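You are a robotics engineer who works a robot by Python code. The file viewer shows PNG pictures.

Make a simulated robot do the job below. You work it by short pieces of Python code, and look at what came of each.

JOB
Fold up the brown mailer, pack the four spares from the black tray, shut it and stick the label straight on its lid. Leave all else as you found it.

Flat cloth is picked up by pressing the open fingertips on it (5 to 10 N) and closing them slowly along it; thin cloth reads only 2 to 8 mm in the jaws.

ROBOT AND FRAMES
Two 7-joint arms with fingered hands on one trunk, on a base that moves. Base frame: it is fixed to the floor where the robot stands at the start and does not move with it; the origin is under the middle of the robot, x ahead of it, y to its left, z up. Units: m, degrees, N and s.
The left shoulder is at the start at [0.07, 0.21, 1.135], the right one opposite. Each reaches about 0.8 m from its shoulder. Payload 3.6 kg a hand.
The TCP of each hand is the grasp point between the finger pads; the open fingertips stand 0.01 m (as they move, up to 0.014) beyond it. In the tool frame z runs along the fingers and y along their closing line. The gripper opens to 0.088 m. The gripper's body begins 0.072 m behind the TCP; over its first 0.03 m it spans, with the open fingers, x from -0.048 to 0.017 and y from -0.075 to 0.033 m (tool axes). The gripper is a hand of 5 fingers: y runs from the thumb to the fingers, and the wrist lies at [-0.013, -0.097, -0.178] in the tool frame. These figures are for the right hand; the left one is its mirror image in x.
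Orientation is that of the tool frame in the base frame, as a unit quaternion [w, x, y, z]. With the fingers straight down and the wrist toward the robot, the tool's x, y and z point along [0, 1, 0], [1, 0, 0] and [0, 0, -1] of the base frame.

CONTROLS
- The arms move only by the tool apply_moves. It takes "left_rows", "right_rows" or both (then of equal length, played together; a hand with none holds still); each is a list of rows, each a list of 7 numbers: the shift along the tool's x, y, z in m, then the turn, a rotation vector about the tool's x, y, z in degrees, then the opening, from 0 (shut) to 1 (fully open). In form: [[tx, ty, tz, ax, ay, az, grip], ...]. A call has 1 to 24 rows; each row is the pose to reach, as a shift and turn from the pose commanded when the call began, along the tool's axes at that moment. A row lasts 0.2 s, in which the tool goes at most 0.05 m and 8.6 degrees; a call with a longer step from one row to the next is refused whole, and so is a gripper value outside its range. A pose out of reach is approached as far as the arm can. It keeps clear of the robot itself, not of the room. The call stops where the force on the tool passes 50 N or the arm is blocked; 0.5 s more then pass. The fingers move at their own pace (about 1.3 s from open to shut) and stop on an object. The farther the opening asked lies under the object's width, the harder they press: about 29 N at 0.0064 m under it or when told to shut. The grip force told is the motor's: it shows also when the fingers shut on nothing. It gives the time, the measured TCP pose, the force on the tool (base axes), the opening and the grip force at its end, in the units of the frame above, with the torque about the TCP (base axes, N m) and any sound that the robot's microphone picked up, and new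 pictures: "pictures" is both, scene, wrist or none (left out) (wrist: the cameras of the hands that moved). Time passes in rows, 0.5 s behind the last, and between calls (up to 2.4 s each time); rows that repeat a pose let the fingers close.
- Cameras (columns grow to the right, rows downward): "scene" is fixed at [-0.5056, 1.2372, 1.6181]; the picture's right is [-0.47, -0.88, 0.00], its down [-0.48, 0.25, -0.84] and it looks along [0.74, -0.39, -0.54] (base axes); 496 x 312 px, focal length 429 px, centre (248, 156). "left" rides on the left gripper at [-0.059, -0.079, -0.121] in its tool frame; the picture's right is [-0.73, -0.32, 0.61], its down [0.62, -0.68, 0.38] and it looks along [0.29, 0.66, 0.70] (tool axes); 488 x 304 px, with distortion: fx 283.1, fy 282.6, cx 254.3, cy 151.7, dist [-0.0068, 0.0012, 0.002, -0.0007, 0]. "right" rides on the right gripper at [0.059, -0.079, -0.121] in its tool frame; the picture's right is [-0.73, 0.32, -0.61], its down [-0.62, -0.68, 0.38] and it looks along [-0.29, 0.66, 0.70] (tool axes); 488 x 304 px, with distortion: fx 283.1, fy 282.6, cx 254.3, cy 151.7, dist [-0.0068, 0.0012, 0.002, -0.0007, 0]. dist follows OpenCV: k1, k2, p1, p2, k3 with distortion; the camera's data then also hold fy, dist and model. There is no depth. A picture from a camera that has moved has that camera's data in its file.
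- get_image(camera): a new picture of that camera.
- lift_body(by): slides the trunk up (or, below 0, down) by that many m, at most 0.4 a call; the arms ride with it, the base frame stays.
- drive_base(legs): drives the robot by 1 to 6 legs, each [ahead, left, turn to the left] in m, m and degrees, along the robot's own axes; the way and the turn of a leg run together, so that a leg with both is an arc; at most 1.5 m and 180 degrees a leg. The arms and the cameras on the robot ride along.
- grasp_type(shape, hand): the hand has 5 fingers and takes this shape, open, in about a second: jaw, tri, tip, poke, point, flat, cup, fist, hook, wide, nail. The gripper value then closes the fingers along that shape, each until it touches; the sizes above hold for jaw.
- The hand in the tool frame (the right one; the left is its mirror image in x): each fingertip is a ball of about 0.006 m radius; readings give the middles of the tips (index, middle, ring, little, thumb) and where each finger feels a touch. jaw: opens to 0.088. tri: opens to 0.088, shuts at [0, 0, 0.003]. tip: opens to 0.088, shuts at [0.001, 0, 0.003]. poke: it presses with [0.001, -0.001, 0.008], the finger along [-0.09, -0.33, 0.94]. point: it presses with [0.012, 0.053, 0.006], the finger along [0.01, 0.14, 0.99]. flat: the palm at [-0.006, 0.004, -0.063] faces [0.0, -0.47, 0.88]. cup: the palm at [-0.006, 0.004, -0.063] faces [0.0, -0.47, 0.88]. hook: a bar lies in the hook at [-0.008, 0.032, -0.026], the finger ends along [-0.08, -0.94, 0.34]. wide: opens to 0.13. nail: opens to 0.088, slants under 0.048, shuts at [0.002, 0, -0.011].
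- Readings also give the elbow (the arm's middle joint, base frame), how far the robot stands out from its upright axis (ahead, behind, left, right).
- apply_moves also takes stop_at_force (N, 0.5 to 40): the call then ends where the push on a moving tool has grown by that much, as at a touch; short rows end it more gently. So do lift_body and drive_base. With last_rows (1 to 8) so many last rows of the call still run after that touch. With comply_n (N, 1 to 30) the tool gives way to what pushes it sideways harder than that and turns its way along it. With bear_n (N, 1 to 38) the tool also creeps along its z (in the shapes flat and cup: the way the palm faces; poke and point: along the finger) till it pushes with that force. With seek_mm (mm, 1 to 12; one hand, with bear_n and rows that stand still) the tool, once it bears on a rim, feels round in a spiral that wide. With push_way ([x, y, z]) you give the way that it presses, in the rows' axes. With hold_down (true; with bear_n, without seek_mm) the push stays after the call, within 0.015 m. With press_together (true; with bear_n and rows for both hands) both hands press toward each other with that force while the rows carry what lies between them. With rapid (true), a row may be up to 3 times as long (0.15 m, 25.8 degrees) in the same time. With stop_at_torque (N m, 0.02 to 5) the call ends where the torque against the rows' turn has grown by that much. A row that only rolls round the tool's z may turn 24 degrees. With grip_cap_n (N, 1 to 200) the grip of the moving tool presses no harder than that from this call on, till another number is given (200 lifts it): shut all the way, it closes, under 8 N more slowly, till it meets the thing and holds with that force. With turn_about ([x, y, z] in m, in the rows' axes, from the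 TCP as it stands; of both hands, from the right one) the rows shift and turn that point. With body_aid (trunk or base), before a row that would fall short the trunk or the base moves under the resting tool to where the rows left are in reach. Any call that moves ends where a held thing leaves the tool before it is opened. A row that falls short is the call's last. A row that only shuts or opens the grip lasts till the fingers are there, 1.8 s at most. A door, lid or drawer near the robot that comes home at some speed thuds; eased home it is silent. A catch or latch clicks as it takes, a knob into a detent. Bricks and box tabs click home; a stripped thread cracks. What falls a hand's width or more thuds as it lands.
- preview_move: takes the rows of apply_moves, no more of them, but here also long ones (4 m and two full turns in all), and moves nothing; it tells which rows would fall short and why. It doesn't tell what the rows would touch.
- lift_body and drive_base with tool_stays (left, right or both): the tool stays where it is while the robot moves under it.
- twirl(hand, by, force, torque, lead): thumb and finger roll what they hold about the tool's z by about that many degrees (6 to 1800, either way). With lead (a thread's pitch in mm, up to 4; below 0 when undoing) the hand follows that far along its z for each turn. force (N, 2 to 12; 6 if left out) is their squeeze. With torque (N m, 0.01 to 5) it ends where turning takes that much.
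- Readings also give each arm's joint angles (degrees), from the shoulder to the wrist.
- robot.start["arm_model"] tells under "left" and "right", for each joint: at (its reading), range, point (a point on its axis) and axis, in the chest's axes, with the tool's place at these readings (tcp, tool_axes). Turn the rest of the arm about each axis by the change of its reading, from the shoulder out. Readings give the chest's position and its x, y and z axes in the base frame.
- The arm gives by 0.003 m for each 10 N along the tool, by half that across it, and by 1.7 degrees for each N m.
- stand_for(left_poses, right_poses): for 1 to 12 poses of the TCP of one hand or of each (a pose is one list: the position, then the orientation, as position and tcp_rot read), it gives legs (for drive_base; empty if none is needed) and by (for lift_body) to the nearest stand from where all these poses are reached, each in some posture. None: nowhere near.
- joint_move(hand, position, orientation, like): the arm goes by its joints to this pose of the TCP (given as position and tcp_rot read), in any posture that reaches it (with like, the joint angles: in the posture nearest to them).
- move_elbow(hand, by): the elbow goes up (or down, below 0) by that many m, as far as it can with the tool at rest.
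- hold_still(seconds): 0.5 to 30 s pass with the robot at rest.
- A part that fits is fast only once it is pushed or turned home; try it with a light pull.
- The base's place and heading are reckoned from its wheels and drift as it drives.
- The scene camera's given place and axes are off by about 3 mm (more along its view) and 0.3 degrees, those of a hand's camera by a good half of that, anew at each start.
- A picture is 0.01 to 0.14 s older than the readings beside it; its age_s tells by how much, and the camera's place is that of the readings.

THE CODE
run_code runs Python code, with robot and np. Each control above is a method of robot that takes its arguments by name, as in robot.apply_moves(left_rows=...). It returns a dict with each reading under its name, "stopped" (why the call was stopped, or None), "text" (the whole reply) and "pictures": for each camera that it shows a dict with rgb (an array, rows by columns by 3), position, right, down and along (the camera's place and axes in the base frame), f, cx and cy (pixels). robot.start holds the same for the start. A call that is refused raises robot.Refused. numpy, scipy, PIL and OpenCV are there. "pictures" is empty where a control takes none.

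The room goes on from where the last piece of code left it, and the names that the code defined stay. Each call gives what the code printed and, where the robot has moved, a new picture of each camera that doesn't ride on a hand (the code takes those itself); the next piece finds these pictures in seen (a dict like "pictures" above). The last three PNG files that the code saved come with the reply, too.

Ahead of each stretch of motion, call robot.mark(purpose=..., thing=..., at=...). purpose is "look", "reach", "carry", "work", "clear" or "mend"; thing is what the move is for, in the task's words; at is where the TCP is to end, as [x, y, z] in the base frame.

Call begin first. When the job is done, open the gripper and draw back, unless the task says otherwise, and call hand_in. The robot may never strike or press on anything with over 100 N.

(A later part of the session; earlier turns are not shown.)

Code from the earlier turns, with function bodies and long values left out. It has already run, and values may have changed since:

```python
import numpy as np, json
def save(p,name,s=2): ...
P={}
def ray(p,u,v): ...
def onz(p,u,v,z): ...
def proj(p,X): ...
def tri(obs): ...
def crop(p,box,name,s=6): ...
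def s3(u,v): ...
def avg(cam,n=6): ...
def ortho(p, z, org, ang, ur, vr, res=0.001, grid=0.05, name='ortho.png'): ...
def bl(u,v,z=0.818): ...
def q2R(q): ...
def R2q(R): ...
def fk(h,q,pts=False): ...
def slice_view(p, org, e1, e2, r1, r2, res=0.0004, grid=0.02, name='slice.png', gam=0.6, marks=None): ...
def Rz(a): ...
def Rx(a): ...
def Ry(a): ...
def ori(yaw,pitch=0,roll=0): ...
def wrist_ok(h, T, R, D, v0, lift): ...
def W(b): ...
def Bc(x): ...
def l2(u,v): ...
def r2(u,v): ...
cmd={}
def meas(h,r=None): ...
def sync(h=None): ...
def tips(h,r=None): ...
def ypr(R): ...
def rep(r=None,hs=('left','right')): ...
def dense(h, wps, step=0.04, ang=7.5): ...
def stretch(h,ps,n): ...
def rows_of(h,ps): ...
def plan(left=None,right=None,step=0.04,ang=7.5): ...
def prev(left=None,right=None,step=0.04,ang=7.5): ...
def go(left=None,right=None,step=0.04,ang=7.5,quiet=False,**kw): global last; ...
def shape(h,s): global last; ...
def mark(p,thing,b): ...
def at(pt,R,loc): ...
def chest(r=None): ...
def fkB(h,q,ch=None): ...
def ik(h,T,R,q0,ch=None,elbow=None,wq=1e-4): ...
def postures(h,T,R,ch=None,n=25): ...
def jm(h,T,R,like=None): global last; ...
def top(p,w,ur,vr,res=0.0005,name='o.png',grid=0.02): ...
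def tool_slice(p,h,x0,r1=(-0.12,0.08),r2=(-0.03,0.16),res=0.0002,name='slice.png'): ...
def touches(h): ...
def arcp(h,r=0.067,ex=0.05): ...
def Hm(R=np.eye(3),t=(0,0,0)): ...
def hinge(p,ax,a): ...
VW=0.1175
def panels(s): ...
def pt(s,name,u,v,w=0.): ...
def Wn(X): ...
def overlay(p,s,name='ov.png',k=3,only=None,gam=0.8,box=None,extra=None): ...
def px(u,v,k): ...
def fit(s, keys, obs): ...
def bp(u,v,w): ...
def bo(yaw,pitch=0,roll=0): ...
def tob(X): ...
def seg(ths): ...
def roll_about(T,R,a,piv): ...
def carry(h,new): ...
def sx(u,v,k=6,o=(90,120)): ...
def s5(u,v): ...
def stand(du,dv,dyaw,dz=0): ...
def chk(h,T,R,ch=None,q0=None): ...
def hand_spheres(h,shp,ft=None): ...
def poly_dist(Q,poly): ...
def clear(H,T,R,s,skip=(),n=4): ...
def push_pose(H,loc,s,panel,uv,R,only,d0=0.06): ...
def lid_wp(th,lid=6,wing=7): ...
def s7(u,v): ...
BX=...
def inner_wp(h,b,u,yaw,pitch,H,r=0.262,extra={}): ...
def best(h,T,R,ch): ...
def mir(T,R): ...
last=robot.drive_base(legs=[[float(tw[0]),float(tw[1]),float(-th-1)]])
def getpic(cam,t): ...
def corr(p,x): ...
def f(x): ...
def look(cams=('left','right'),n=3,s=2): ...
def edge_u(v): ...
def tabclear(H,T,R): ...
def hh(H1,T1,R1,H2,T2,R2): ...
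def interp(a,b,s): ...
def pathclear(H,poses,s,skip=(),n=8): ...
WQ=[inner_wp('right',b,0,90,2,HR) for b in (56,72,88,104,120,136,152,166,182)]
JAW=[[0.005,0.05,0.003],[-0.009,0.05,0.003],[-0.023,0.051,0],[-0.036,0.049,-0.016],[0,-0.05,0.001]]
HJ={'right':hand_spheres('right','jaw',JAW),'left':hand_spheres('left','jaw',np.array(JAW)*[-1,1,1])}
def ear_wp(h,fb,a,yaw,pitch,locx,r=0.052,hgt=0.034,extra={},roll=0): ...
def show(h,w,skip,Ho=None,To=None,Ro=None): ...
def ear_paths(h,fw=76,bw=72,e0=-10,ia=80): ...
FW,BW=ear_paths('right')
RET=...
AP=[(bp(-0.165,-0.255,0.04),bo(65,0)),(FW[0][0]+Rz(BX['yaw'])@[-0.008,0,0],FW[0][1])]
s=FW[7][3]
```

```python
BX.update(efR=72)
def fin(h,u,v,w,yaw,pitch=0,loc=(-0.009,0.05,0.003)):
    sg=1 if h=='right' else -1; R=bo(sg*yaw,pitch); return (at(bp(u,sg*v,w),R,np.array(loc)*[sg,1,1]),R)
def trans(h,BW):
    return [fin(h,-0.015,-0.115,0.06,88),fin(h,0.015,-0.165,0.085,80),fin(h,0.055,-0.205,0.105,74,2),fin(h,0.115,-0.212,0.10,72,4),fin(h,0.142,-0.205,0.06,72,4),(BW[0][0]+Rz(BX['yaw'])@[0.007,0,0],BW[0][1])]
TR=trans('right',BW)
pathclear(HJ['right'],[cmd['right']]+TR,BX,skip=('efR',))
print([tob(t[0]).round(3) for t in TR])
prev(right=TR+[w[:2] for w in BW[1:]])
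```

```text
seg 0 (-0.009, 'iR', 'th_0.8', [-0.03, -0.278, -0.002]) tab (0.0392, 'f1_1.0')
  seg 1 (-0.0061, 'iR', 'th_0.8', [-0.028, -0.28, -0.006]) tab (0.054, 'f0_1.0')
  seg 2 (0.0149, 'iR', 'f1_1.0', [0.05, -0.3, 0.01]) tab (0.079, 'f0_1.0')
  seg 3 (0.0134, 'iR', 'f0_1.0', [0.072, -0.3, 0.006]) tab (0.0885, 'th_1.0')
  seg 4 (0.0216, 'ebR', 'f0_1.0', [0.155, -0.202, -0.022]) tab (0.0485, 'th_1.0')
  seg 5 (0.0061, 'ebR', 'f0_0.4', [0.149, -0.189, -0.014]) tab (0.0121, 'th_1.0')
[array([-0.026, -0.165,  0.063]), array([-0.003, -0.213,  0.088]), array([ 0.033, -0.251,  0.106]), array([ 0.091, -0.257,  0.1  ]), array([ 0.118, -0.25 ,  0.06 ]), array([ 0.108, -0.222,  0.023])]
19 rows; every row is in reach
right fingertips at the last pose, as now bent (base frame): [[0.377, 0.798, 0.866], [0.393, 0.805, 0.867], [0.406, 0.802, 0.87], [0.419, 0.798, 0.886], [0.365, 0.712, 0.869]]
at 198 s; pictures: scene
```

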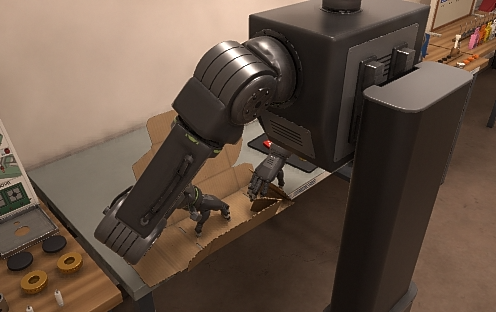

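```python
mark('reach','back right ear',TR[-1][0])
go(right=TR,step=0.03)
look(('left','right','scene'))
s=BX
overlay(P['left'],s,'ov_l.png',k=2)
overlay(P['right'],s,'ov_r.png',k=2)
overlay(P['scene'],s,'ov_s.png',k=5,box=(190,130,340,260))
```

```text
t 201.1 stopped: None
  left T [-0.1224  0.0612  0.0107] ypr [-93.6   1.4   0.5] F [-1.5  4.2 21.1] w 0.0775 ff 0.1 q [18, 34, -62, 91, 68, -46, -60] elb [-0.28  0.36  0.3 ]
  right T [-0.0198 -0.2126  0.0223] ypr [69.   3.8 -0.1] F [-0.2 -0.3 -0.9] w 0.0871 ff 0.1 q [12, 32, -27, 75, 76, -56, -74] elb [-0.32 -0.36  0.29]
  | left_still pressing with: 22
  | left_touch: [-, [0.0065, 0.0516, 0.0092], -, -, [-0.0033, -0.0525, 0.0059]]
  | right joints allow a turn about the tool's z of: [90.0, -130.0]
at 202 s; pictures: scene, ov_l.png, ov_r.png, ov_s.png
```

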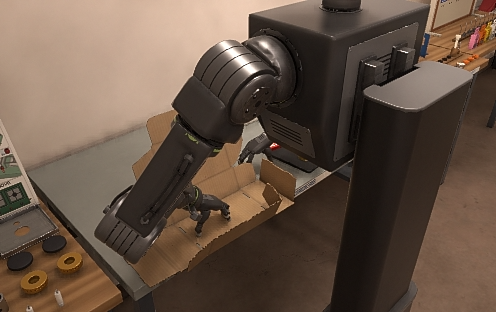

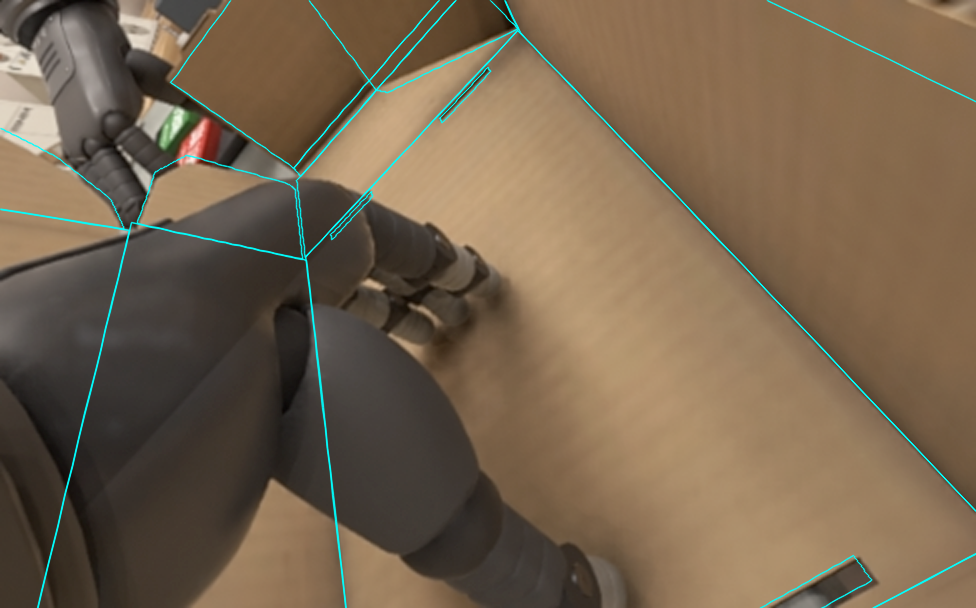

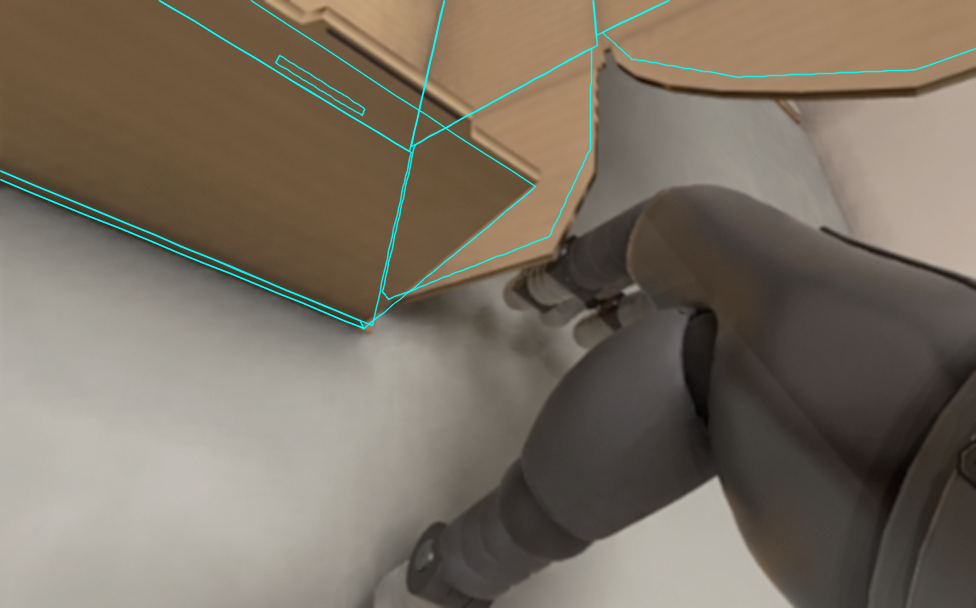

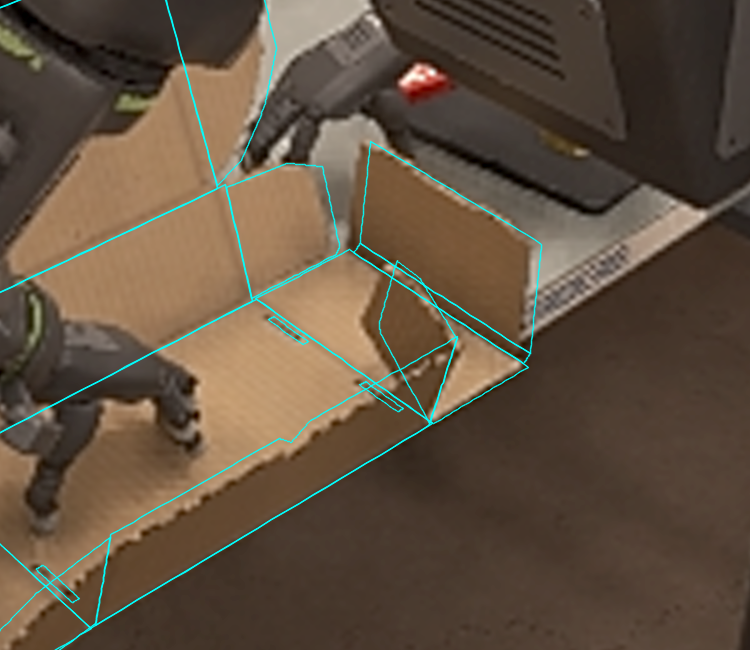

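```python
BX.update(efR=76,front=74)
mark('work','fold the back right ear in',BW[7][0])
go(right=[w[:2] for w in BW[:6]],step=0.015)
look(('left','right','scene'))
s=BW[5][3]
overlay(P['left'],s,'ov_l.png',k=2)
overlay(P['right'],s,'ov_r.png',k=2)
overlay(P['scene'],s,'ov_s.png',k=5,box=(190,130,340,260))
```

```text
t 204.7 stopped: None
  left T [-0.1226  0.0613  0.0106] ypr [-93.6   1.4   0.5] F [-1.8  3.8 20.8] w 0.0775 ff 0.1 q [18, 34, -62, 91, 68, -46, -60] elb [-0.28  0.36  0.3 ]
  right T [-0.1174 -0.1374  0.0536] ypr [66.8 -0.1 -0.4] F [ 0.6 -0.9  0.3] w 0.0809 ff 0.2 q [-5, 35, -30, 106, 52, -54, -44] elb [-0.4  -0.37  0.29]
  | left_still pressing with: 22
  | left_touch: [-, [0.007, 0.0529, 0.0097], -, -, [-0.0026, -0.0519, 0.0053]]
  | right_touch: [-, [-0.0088, 0.061, -0.0088], -, -, -]
  | right joints allow a turn about the tool's z of: [70.0, -220.0]
at 205 s; pictures: scene, ov_l.png, ov_r.png, ov_s.png
```

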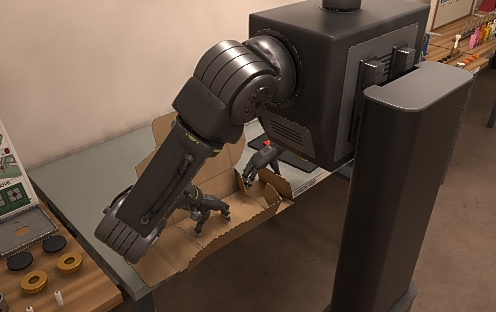

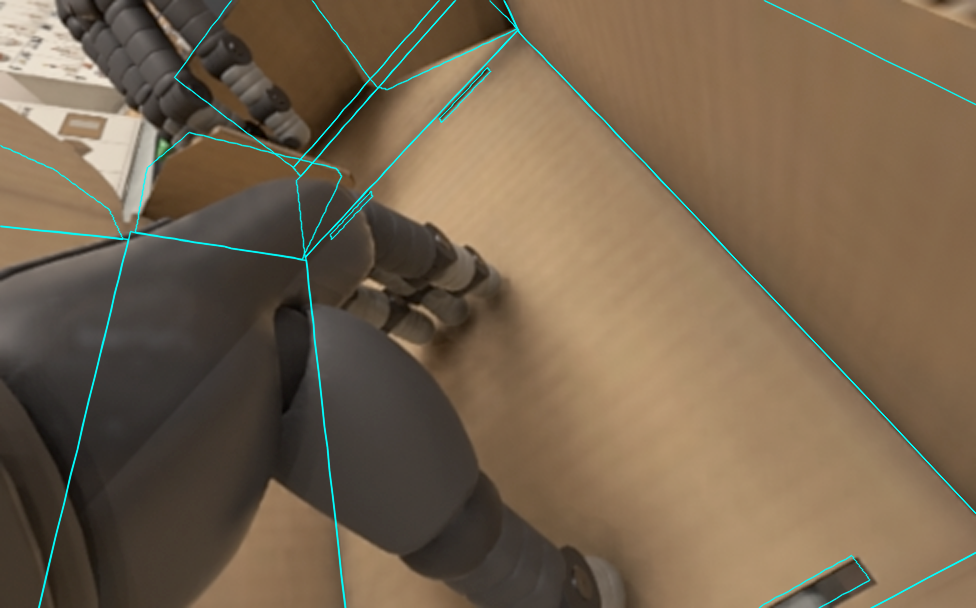

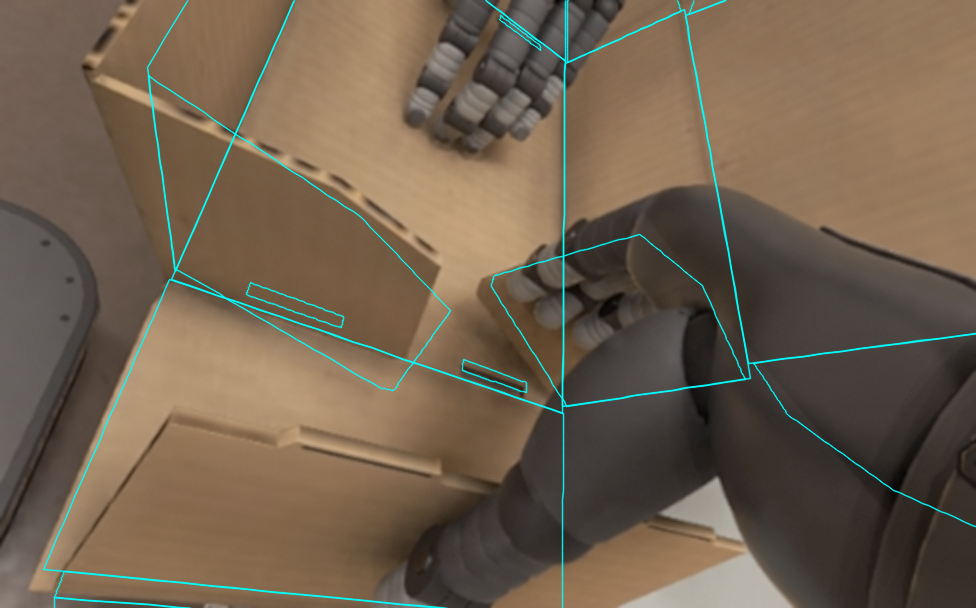

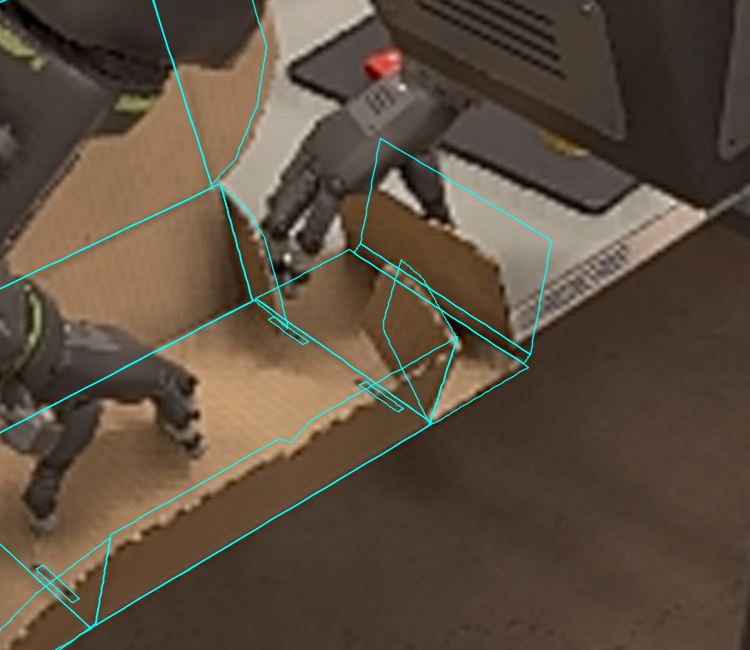

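```python
go(right=[w[:2] for w in BW[6:]],step=0.015)
look(('left','right','scene'))
s=dict(BW[7][3],front=66,efR=84)
overlay(P['left'],s,'ov_l.png',k=2)
overlay(P['right'],s,'ov_r.png',k=2)
overlay(P['scene'],s,'ov_s.png',k=5,box=(150,130,340,290))
```

```text
t 208.7 stopped: None
  left T [-0.1223  0.0609  0.0109] ypr [-93.6   1.3   0.7] F [-0.   3.1 21.2] w 0.078 ff 0.1 q [18, 34, -62, 91, 68, -46, -60] elb [-0.28  0.36  0.3 ]
  right T [-0.1063 -0.1027  0.0493] ypr [62.9 -0.1 -0.1] F [-1.  -1.5  1.5] w 0.0802 ff 0.0 q [-3, 29, -32, 105, 44, -55, -37] elb [-0.39 -0.34  0.28]
  | left_still pressing with: 22
  | left_touch: [-, [0.0073, 0.0518, 0.0096], -, -, [-0.0043, -0.0525, 0.0068]]
  | right_touch: [-, -, [-0.0269, 0.0537, 0.0067], -, [0.0018, -0.0475, 0.0051]]
  | right joints allow a turn about the tool's z of: [60.0, -210.0]
at 209 s; pictures: scene, ov_l.png, ov_r.png, ov_s.png
```

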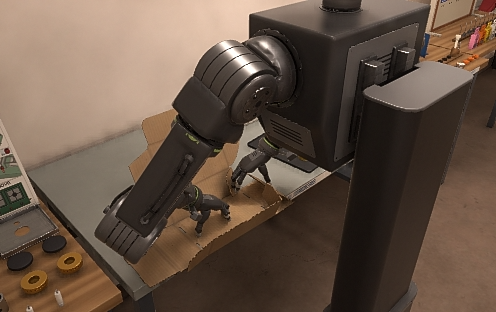

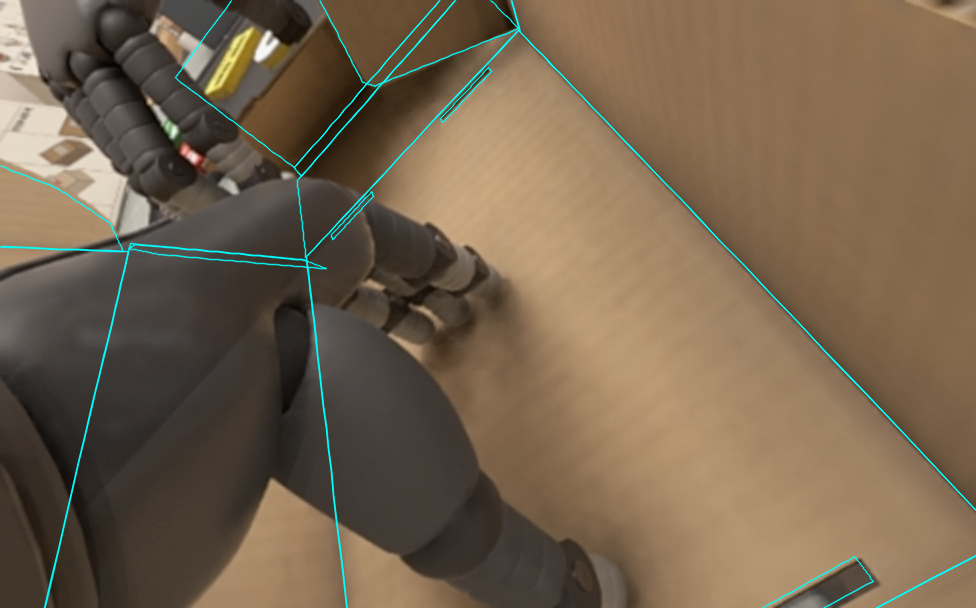

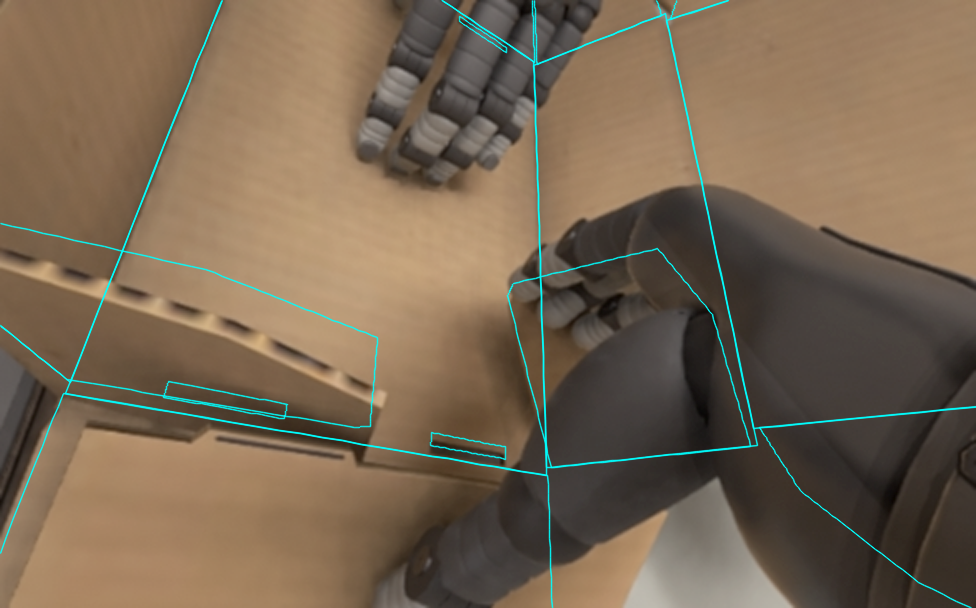

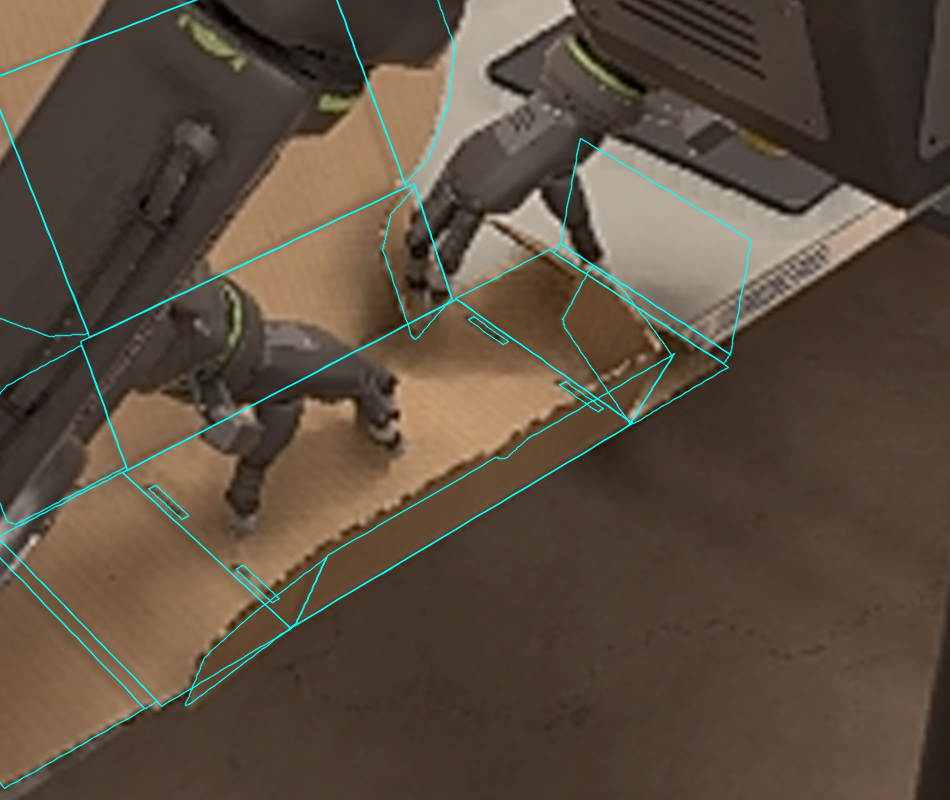

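```python
BX.update(ebR=72,efR=76,front=72)
def side_pt(n,th,be,d,u=0.0,off=-0.0015):
    sg=1 if n=='R' else -1
    return pt(dict(BX,**{'o'+n:th,'i'+n:be}),'i'+n,u,-sg*(0.2055+d),off)
PP=side_pt('R',0,86,0.05,u=-0.002); print(tob(PP))
Rp=bo(90,-3)
path=[fin('right',0.022,-0.125,0.052,76),(at(PP,Rp,[0,0,0.003]),Rp)]
pathclear(HJ['right'],[cmd['right']]+path,BX,skip=('ebR','iR'))
mark('reach','right inner wall',path[-1][0])
go(right=path,step=0.025)
look(('left','right','scene'))
s=BX
overlay(P['left'],s,'ov_l.png',k=2)
overlay(P['right'],s,'ov_r.png',k=2)
overlay(P['scene'],s,'ov_s.png',k=5,box=(150,130,340,290))
```

```text
[-0.002      -0.20860365  0.05754756]
  seg 0 (0.0192, 'efR', 'th_1.0', [-0.098, -0.209, -0.022]) tab (0.0402, 'f0_1.0')
  seg 1 (0.0127, 'efR', 'f0_1.0', [-0.102, -0.21, -0.005]) tab (0.046, 'f0_1.0')
t 210.9 stopped: None
  left T [-0.1221  0.061   0.0109] ypr [-93.6   1.4   0.5] F [ 1.1  3.  21. ] w 0.078 ff 0.2 q [18, 35, -62, 91, 68, -46, -60] elb [-0.28  0.36  0.3 ]
  right T [-0.1293 -0.1931  0.059 ] ypr [86.9 -3.1 -0.2] F [-0.3  0.7 -0.4] w 0.0788 ff 0.1 q [0, 45, -32, 103, 69, -62, -66] elb [-0.37 -0.41  0.32]
  | left_still pressing with: 22
  | left_touch: [-, [0.0073, 0.0535, 0.0086], -, -, [-0.0036, -0.0524, 0.0066]]
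  | right joints allow a turn about the tool's z of: [100.0, -200.0]
at 211 s; pictures: scene, ov_l.png, ov_r.png, ov_s.png
```

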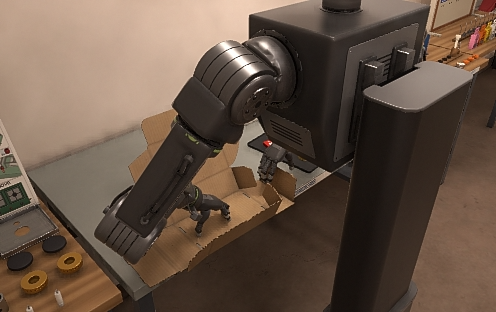

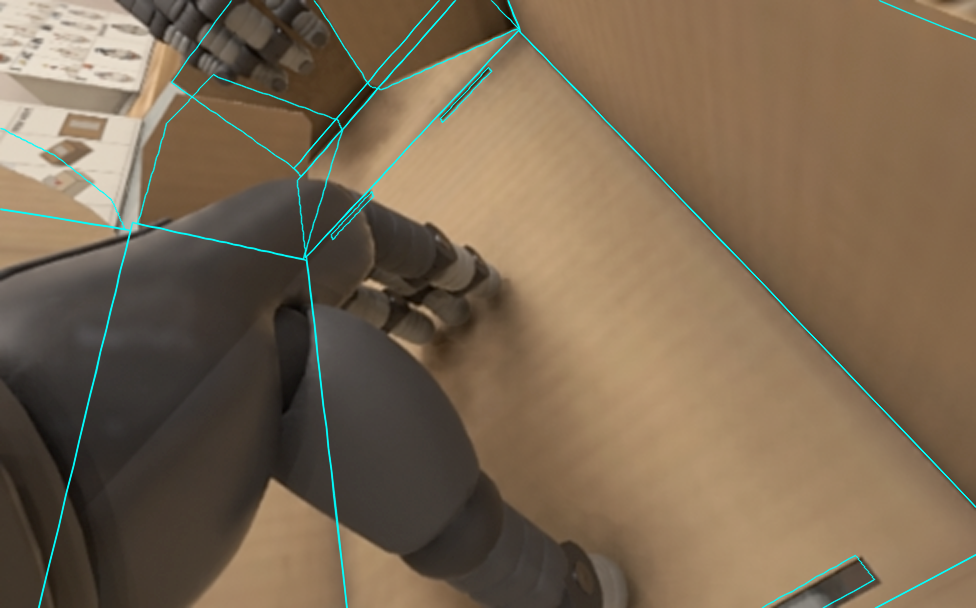

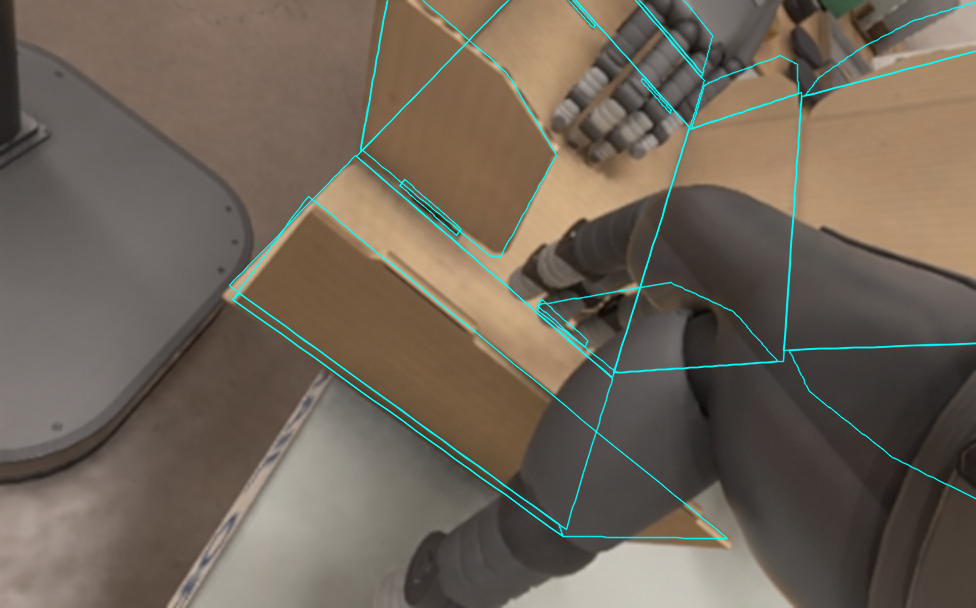

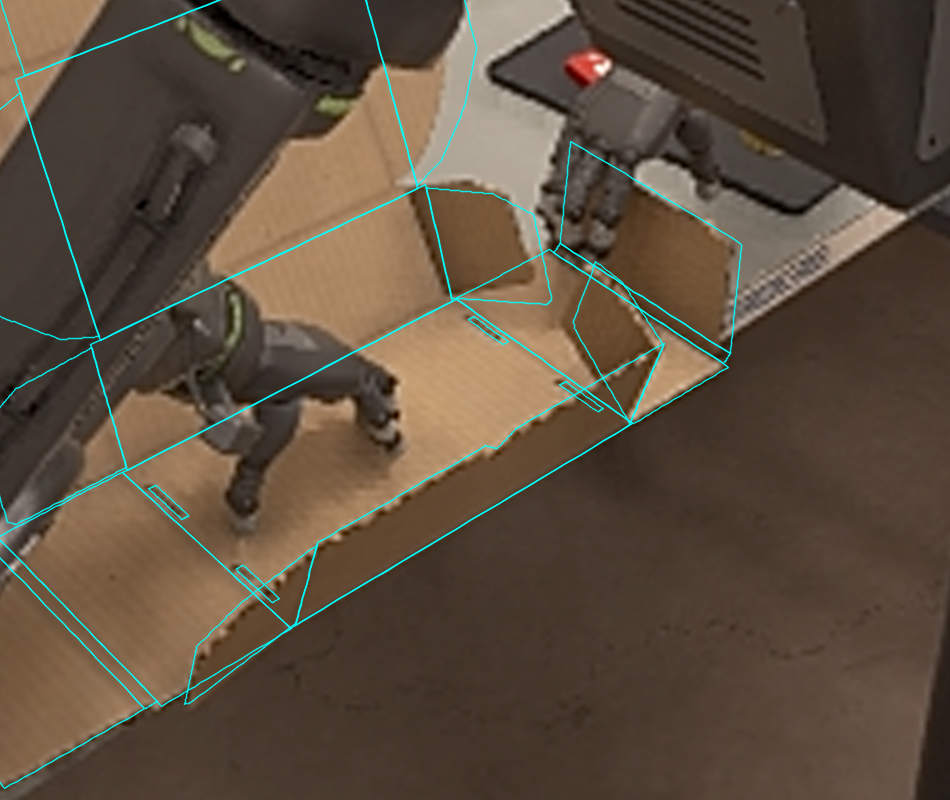

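```python
def sc(u,v,k=5,o=(150,130)): return np.array([o[0]+(u+0.5)/k-0.5,o[1]+(v+0.5)/k-0.5])
pS,pL,pR=P['scene'],P['left'],P['right']
obs=[(pS,sc(413,193),'ebR',(0.153,-VW)),(pS,sc(533,283),'ebR',(0.0795,-0.189)),(pS,sc(470,183),'ebR',(0.1505,-0.165)),
(pL,px(311,116,2),'ebR',(0.081,-0.189)),(pL,px(180,92,2),'ebR',(0.138,-0.191)),(pL,px(143,152,2),'ebR',(0.1505,-0.165))]
t=fit(BX,['back','ebR'],obs)
overlay(pL,t,'ov_l.png',k=4,box=(0,0,244,152))
overlay(pS,t,'ov_s.png',k=5,box=(130,90,340,290))
```

```text
{'back': 61.1704, 'ebR': 73.9} res [-0.1 -1.4  1.7  0.6  0.6 -0.7  1.1  1.9 -2.8 -0.6 -1.2 -2.6]
at 211 s; pictures: ov_l.png, ov_s.png
```

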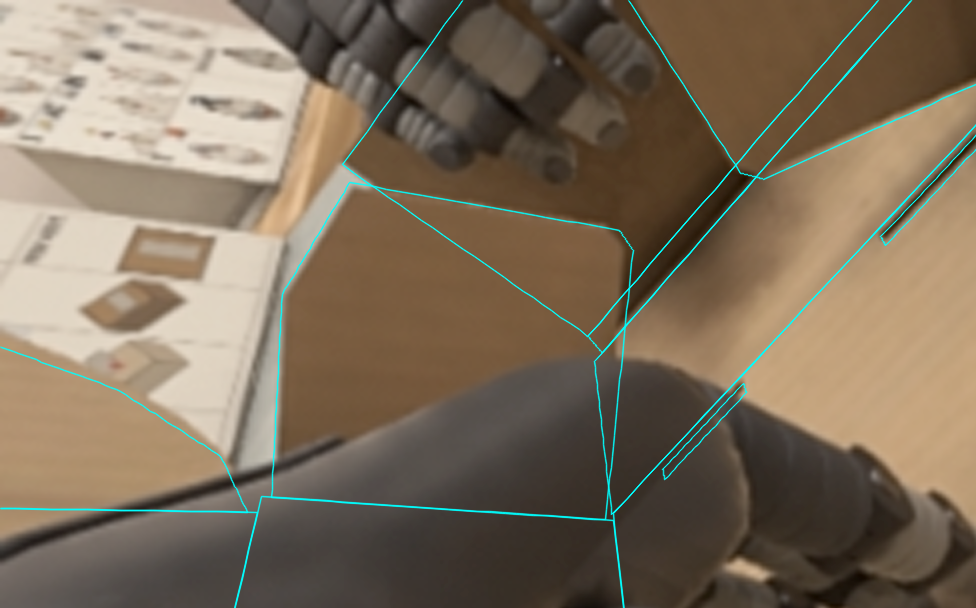

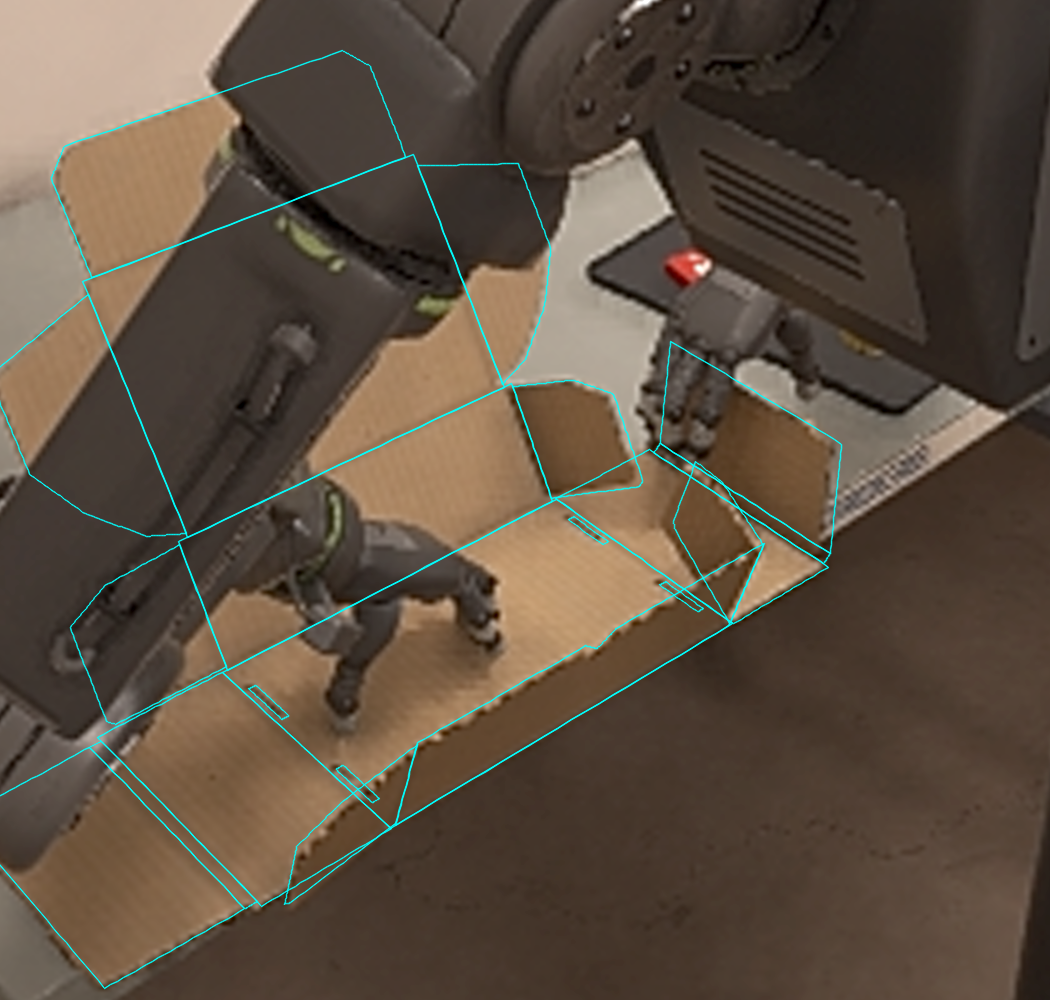

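```python
BX.update(back=61,ebR=74)
SHUT=np.array([[0.005,0.006,0.003],[-0.009,0.006,0.003],[-0.023,0.006,0],[-0.036,0.008,-0.01],[0,-0.007,0.003]])
def HG(h,g):
    ft=SHUT+(np.array(JAW)-SHUT)*g; ft[:,2]+=0.004*4*g*(1-g)
    return hand_spheres(h,'jaw',ft*([1,1,1] if h=='right' else [-1,1,1]))
def lift_path(h,LP,u=-0.002,d=0.05):
    sg,n=(1,'R') if h=='right' else (-1,'L'); out=[]
    for th,be,p in LP:
        R=bo(sg*90,p); out.append((at(side_pt(n,th,be,d,u=u),R,[0,0,0.003]),R,dict(BX,**{'o'+n:th,'i'+n:be})))
    return out
LP=[(0,86,-3),(8,82,-5),(18,78,-9),(30,73,-13),(42,69,-18),(54,65,-22),(66,61,-26),(78,58,-30),(90,55,-34)]
LW=lift_path('right',LP); q=None; Hs=HG('right',0.02)
for T,R,s in LW:
    print(tob(T).round(3),[x[:3] for x in clear(Hs,T,R,s,n=3)],hh(Hs,T,R,HJ['left'],*meas('left')),hh(HJ['right'],T,R,HJ['left'],*meas('left'))[0]); q=chk('right',T,R,None,q)
prev(right=[w[:2] for w in LW])
```

```text
[-0.002 -0.208  0.061] [(-0.0007, 'iR', 'f1_1.0'), (0.0355, 'ebR', 'f2_0.5'), (0.0431, 'sR', 'f0_1.0')] (0.1604, 'f1_0.5', 'f1_0.5') 0.1383
right [1, 44, -32, 103, 69, -62, -67] 0.0 [-0.37 -0.41  0.32]
[-0.002 -0.204  0.072] [(-0.0007, 'iR', 'f1_1.0'), (0.0336, 'ebR', 'f2_0.5'), (0.0408, 'efR', 'f0_0.5')] (0.1573, 'f1_0.5', 'f1_0.5') 0.135
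right [2, 45, -33, 106, 66, -64, -62] 0.0 [-0.37 -0.41  0.32]
[-0.002 -0.194  0.086] [(-0.0006, 'iR', 'f0_1.0'), (0.0308, 'ebR', 'f2_0.5'), (0.0376, 'efR', 'f0_0.6')] (0.1506, 'f1_0.5', 'f1_0.5') 0.1282
right [4, 44, -34, 110, 60, -69, -55] 0.0 [-0.36 -0.41  0.32]
[-0.002 -0.18   0.1  ] [(-0.0006, 'iR', 'f1_1.0'), (0.0286, 'ebR', 'f3_0.9'), (0.0351, 'efR', 'f0_0.8')] (0.1415, 'f1_0.5', 'f1_0.5') 0.1188
right [6, 42, -37, 113, 54, -75, -48] 0.0 [-0.35 -0.4   0.31]
[-0.002 -0.163  0.112] [(-0.0008, 'iR', 'f2_1.0'), (0.027, 'ebR', 'f3_1.0'), (0.032, 'efR', 'f0_1.0')] (0.1288, 'f1_0.5', 'f1_0.4') 0.1061
right [12, 39, -43, 115, 49, -80, -40] 0.0 [-0.33 -0.39  0.31]
[-0.002 -0.143  0.12 ] [(-0.001, 'iR', 'f2_1.0'), (0.0304, 'ebR', 'f2_1.0'), (0.0326, 'efR', 'f0_1.0')] (0.1143, 'f1_0.5', 'f1_0.4') 0.0917
right [23, 40, -57, 116, 48, -80, -29] 0.0 [-0.29 -0.39  0.33]
[-0.002 -0.121  0.125] [(-0.0013, 'iR', 'f3_1.0'), (0.0395, 'ebR', 'f2_1.0'), (0.04, 'efR', 'f0_1.0')] (0.0979, 'f1_0.5', 'f1_0.2') 0.0749
right [35, 38, -71, 115, 49, -80, -19] 0.0 [-0.24 -0.38  0.35]
[-0.002 -0.098  0.124] [(-0.0026, 'iR', 'f3_1.0'), (0.0419, 'sR', 'th_1.0'), (0.0486, 'oR', 'th_1.0')] (0.0784, 'f1_0.5', 'f1_0.2') 0.0556
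right [45, 33, -83, 112, 50, -80, -11] 0.0 [-0.2  -0.36  0.36]
[-0.002 -0.075  0.12 ] [(-0.0039, 'iR', 'f3_1.0'), (0.0412, 'sR', 'th_1.0'), (0.048, 'oR', 'th_1.0')] (0.0566, 'f1_0.5', 'f1_0.1') 0.0342
right [52, 26, -92, 107, 52, -80, -5] 0.0 [-0.17 -0.32  0.37]
9 rows; every row is in reach
right fingertips at the last pose, as now bent (base frame): [[0.334, 0.829, 0.911], [0.348, 0.833, 0.91], [0.361, 0.838, 0.912], [0.372, 0.848, 0.926], [0.358, 0.751, 0.967]]
at 213 s; pictures: scene
```

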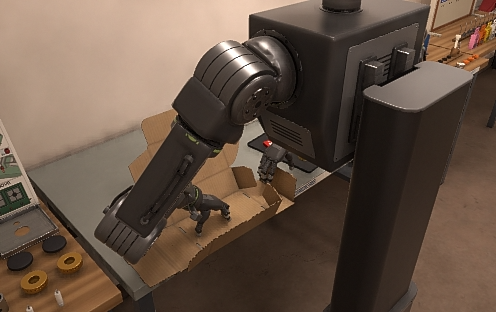

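```python
LP=[(0,86,-3),(8,80,-3),(18,74,-4),(30,67,-6),(42,61,-8),(54,55,-10),(66,50,-12),(78,46,-15),(88,43,-17)]
LW=lift_path('right',LP)
mark('reach','right inner wall',LW[0][0])
go(right=[(LW[0][0],LW[0][1],0.0)],grip_cap_n=12)
print(last['right_fingertips'])
mark('work','raise the right side wall',LW[4][0])
go(right=[w[:2] for w in LW[1:5]],step=0.012)
look(('left','right','scene'))
s=LW[4][2]
overlay(P['left'],s,'ov_l.png',k=2)
overlay(P['right'],s,'ov_r.png',k=2)
overlay(P['scene'],s,'ov_s.png',k=5,box=(150,130,340,290))
```

```text
t 217.0 stopped: None
  left T [-0.1222  0.061   0.0109] ypr [-93.7   1.4   0.5] F [-1.3  3.  22. ] w 0.0781 ff 0.0 q [18, 35, -62, 91, 68, -46, -60] elb [-0.28  0.36  0.3 ]
  right T [-0.129  -0.1916  0.0591] ypr [86.9 -3.  -0.2] F [ 2.7  1.4 -0.4] w 0.0 ff 11.9 q [0, 45, -32, 103, 69, -62, -66] elb [-0.37 -0.41  0.32]
  | left_mean force: [-1.33, 2.72, 21.73]
  | left_still pressing with: 22
  | left_touch: [-, [0.0067, 0.0533, 0.0095], -, -, [-0.0036, -0.0521, 0.0063]]
  | right_mean force: [-0.01, 0.11, 0.17]
  | right_touch: [[0.0088, -0.0016, 0.0043], -, [-0.0237, -0.0039, 0.0021], -, [0.0009, -0.006, 0.0018]]
  | right joints allow a turn about the tool's z of: [100.0, -200.0]
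[[0.0096, 0.0011, 0.003], [-0.0083, 0.0027, 0.0022], [-0.0241, 0.0009, 0.0007], [-0.036, -0.0005, -0.0093], [0.0017, -0.0097, 0.0016]]
t 220.1 stopped: None
  left T [-0.1208  0.0606  0.0104] ypr [-93.5   1.6   0.6] F [ 0.4  2.6 22.4] w 0.0781 ff 0.1 q [18, 35, -62, 91, 68, -46, -60] elb [-0.28  0.36  0.3 ]
  right T [-0.1271 -0.1554  0.1139] ypr [87.  -8.   0.1] F [ 1.2  0.2 -2.4] w 0.0 ff 11.9 q [7, 45, -38, 116, 60, -70, -48] elb [-0.34 -0.41  0.33]
  | left_still pressing with: 22
  | left_touch: [-, [0.007, 0.0532, 0.0098], -, -, [-0.0048, -0.0526, 0.0066]]
  | right_touch: [[0.0024, -0.0017, 0.0028], -, [-0.024, -0.0025, 0.0015], [-0.0373, -0.004, -0.0091], [-0.0007, -0.0065, 0.0022]]
  | right joints allow a turn about the tool's z of: [130.0, -190.0]
at 221 s; pictures: scene, ov_l.png, ov_r.png, ov_s.png
```

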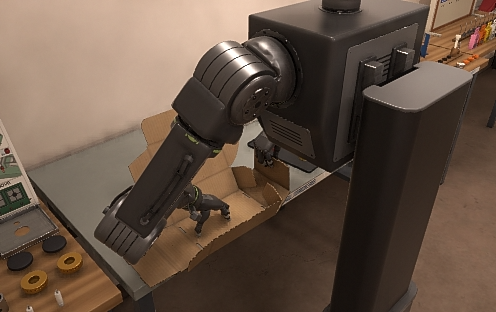

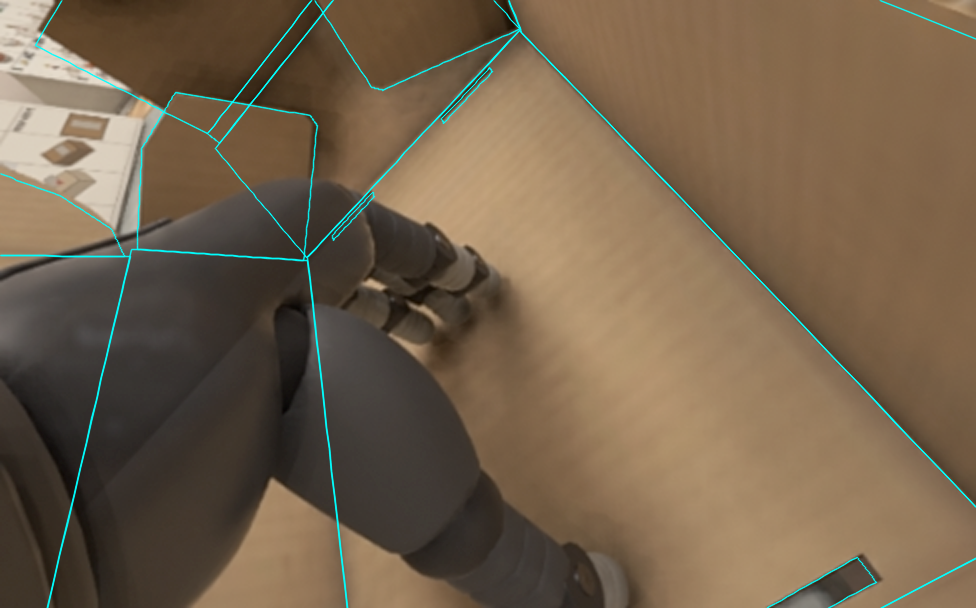

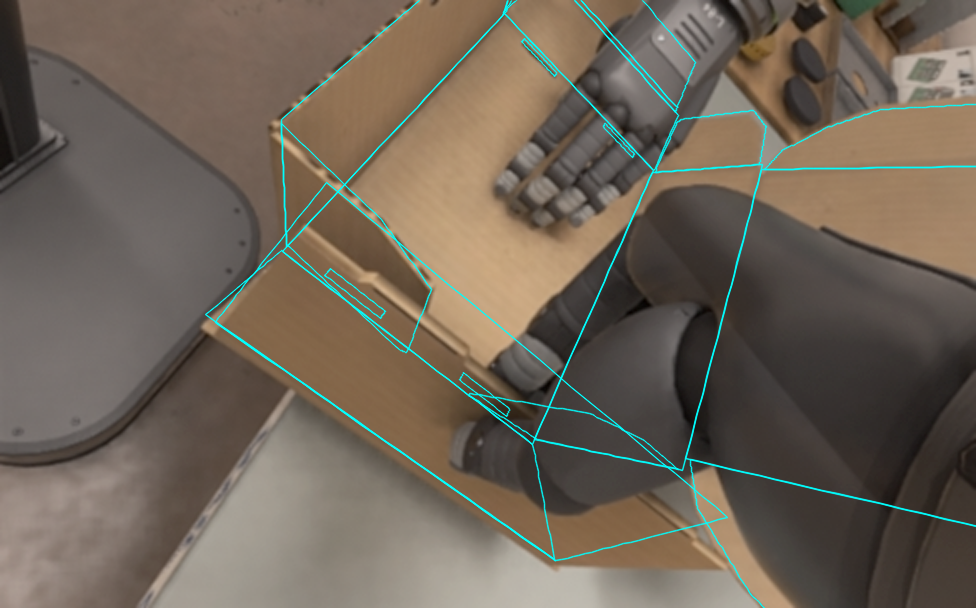

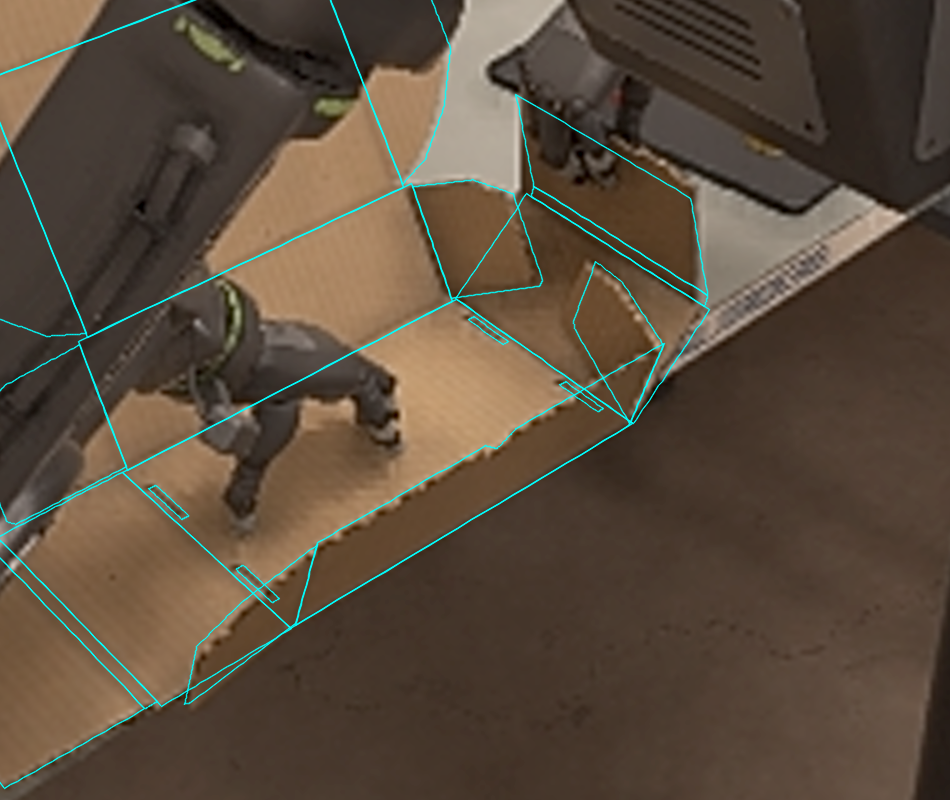

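```python
mark('work','raise the right side wall',LW[-1][0])
go(right=[w[:2] for w in LW[5:]],step=0.014)
look(('left','right','scene'))
s=LW[-1][2]
overlay(P['left'],s,'ov_l.png',k=2)
overlay(P['right'],s,'ov_r.png',k=2)
overlay(P['scene'],s,'ov_s.png',k=5,box=(150,130,340,290))
```

```text
t 222.8 stopped: None
  left T [-0.122   0.0609  0.0112] ypr [-93.3   1.3   0.5] F [-0.5  2.  22.1] w 0.0777 ff 0.0 q [18, 34, -62, 91, 68, -46, -60] elb [-0.28  0.36  0.3 ]
  right T [-0.1244 -0.0743  0.1305] ypr [ 87.  -17.1  -0.1] F [-1.  -2.6 -2.8] w 0.0004 ff 12.0 q [27, 35, -61, 116, 48, -78, -24] elb [-0.27 -0.37  0.32]
  | left_still pressing with: 22
  | left_touch: [-, [0.0072, 0.0524, 0.0087], -, -, [-0.0043, -0.0516, 0.0067]]
  | right_touch: [[0.0012, -0.0038, 0.0026], -, [-0.0245, -0.0035, 0.0002], [-0.0386, 0.0004, -0.0102], [-0.0018, -0.0062, 0.003]]
  | right joints allow a turn about the tool's z of: [40.0, -130.0]
at 223 s; pictures: scene, ov_l.png, ov_r.png, ov_s.png
```

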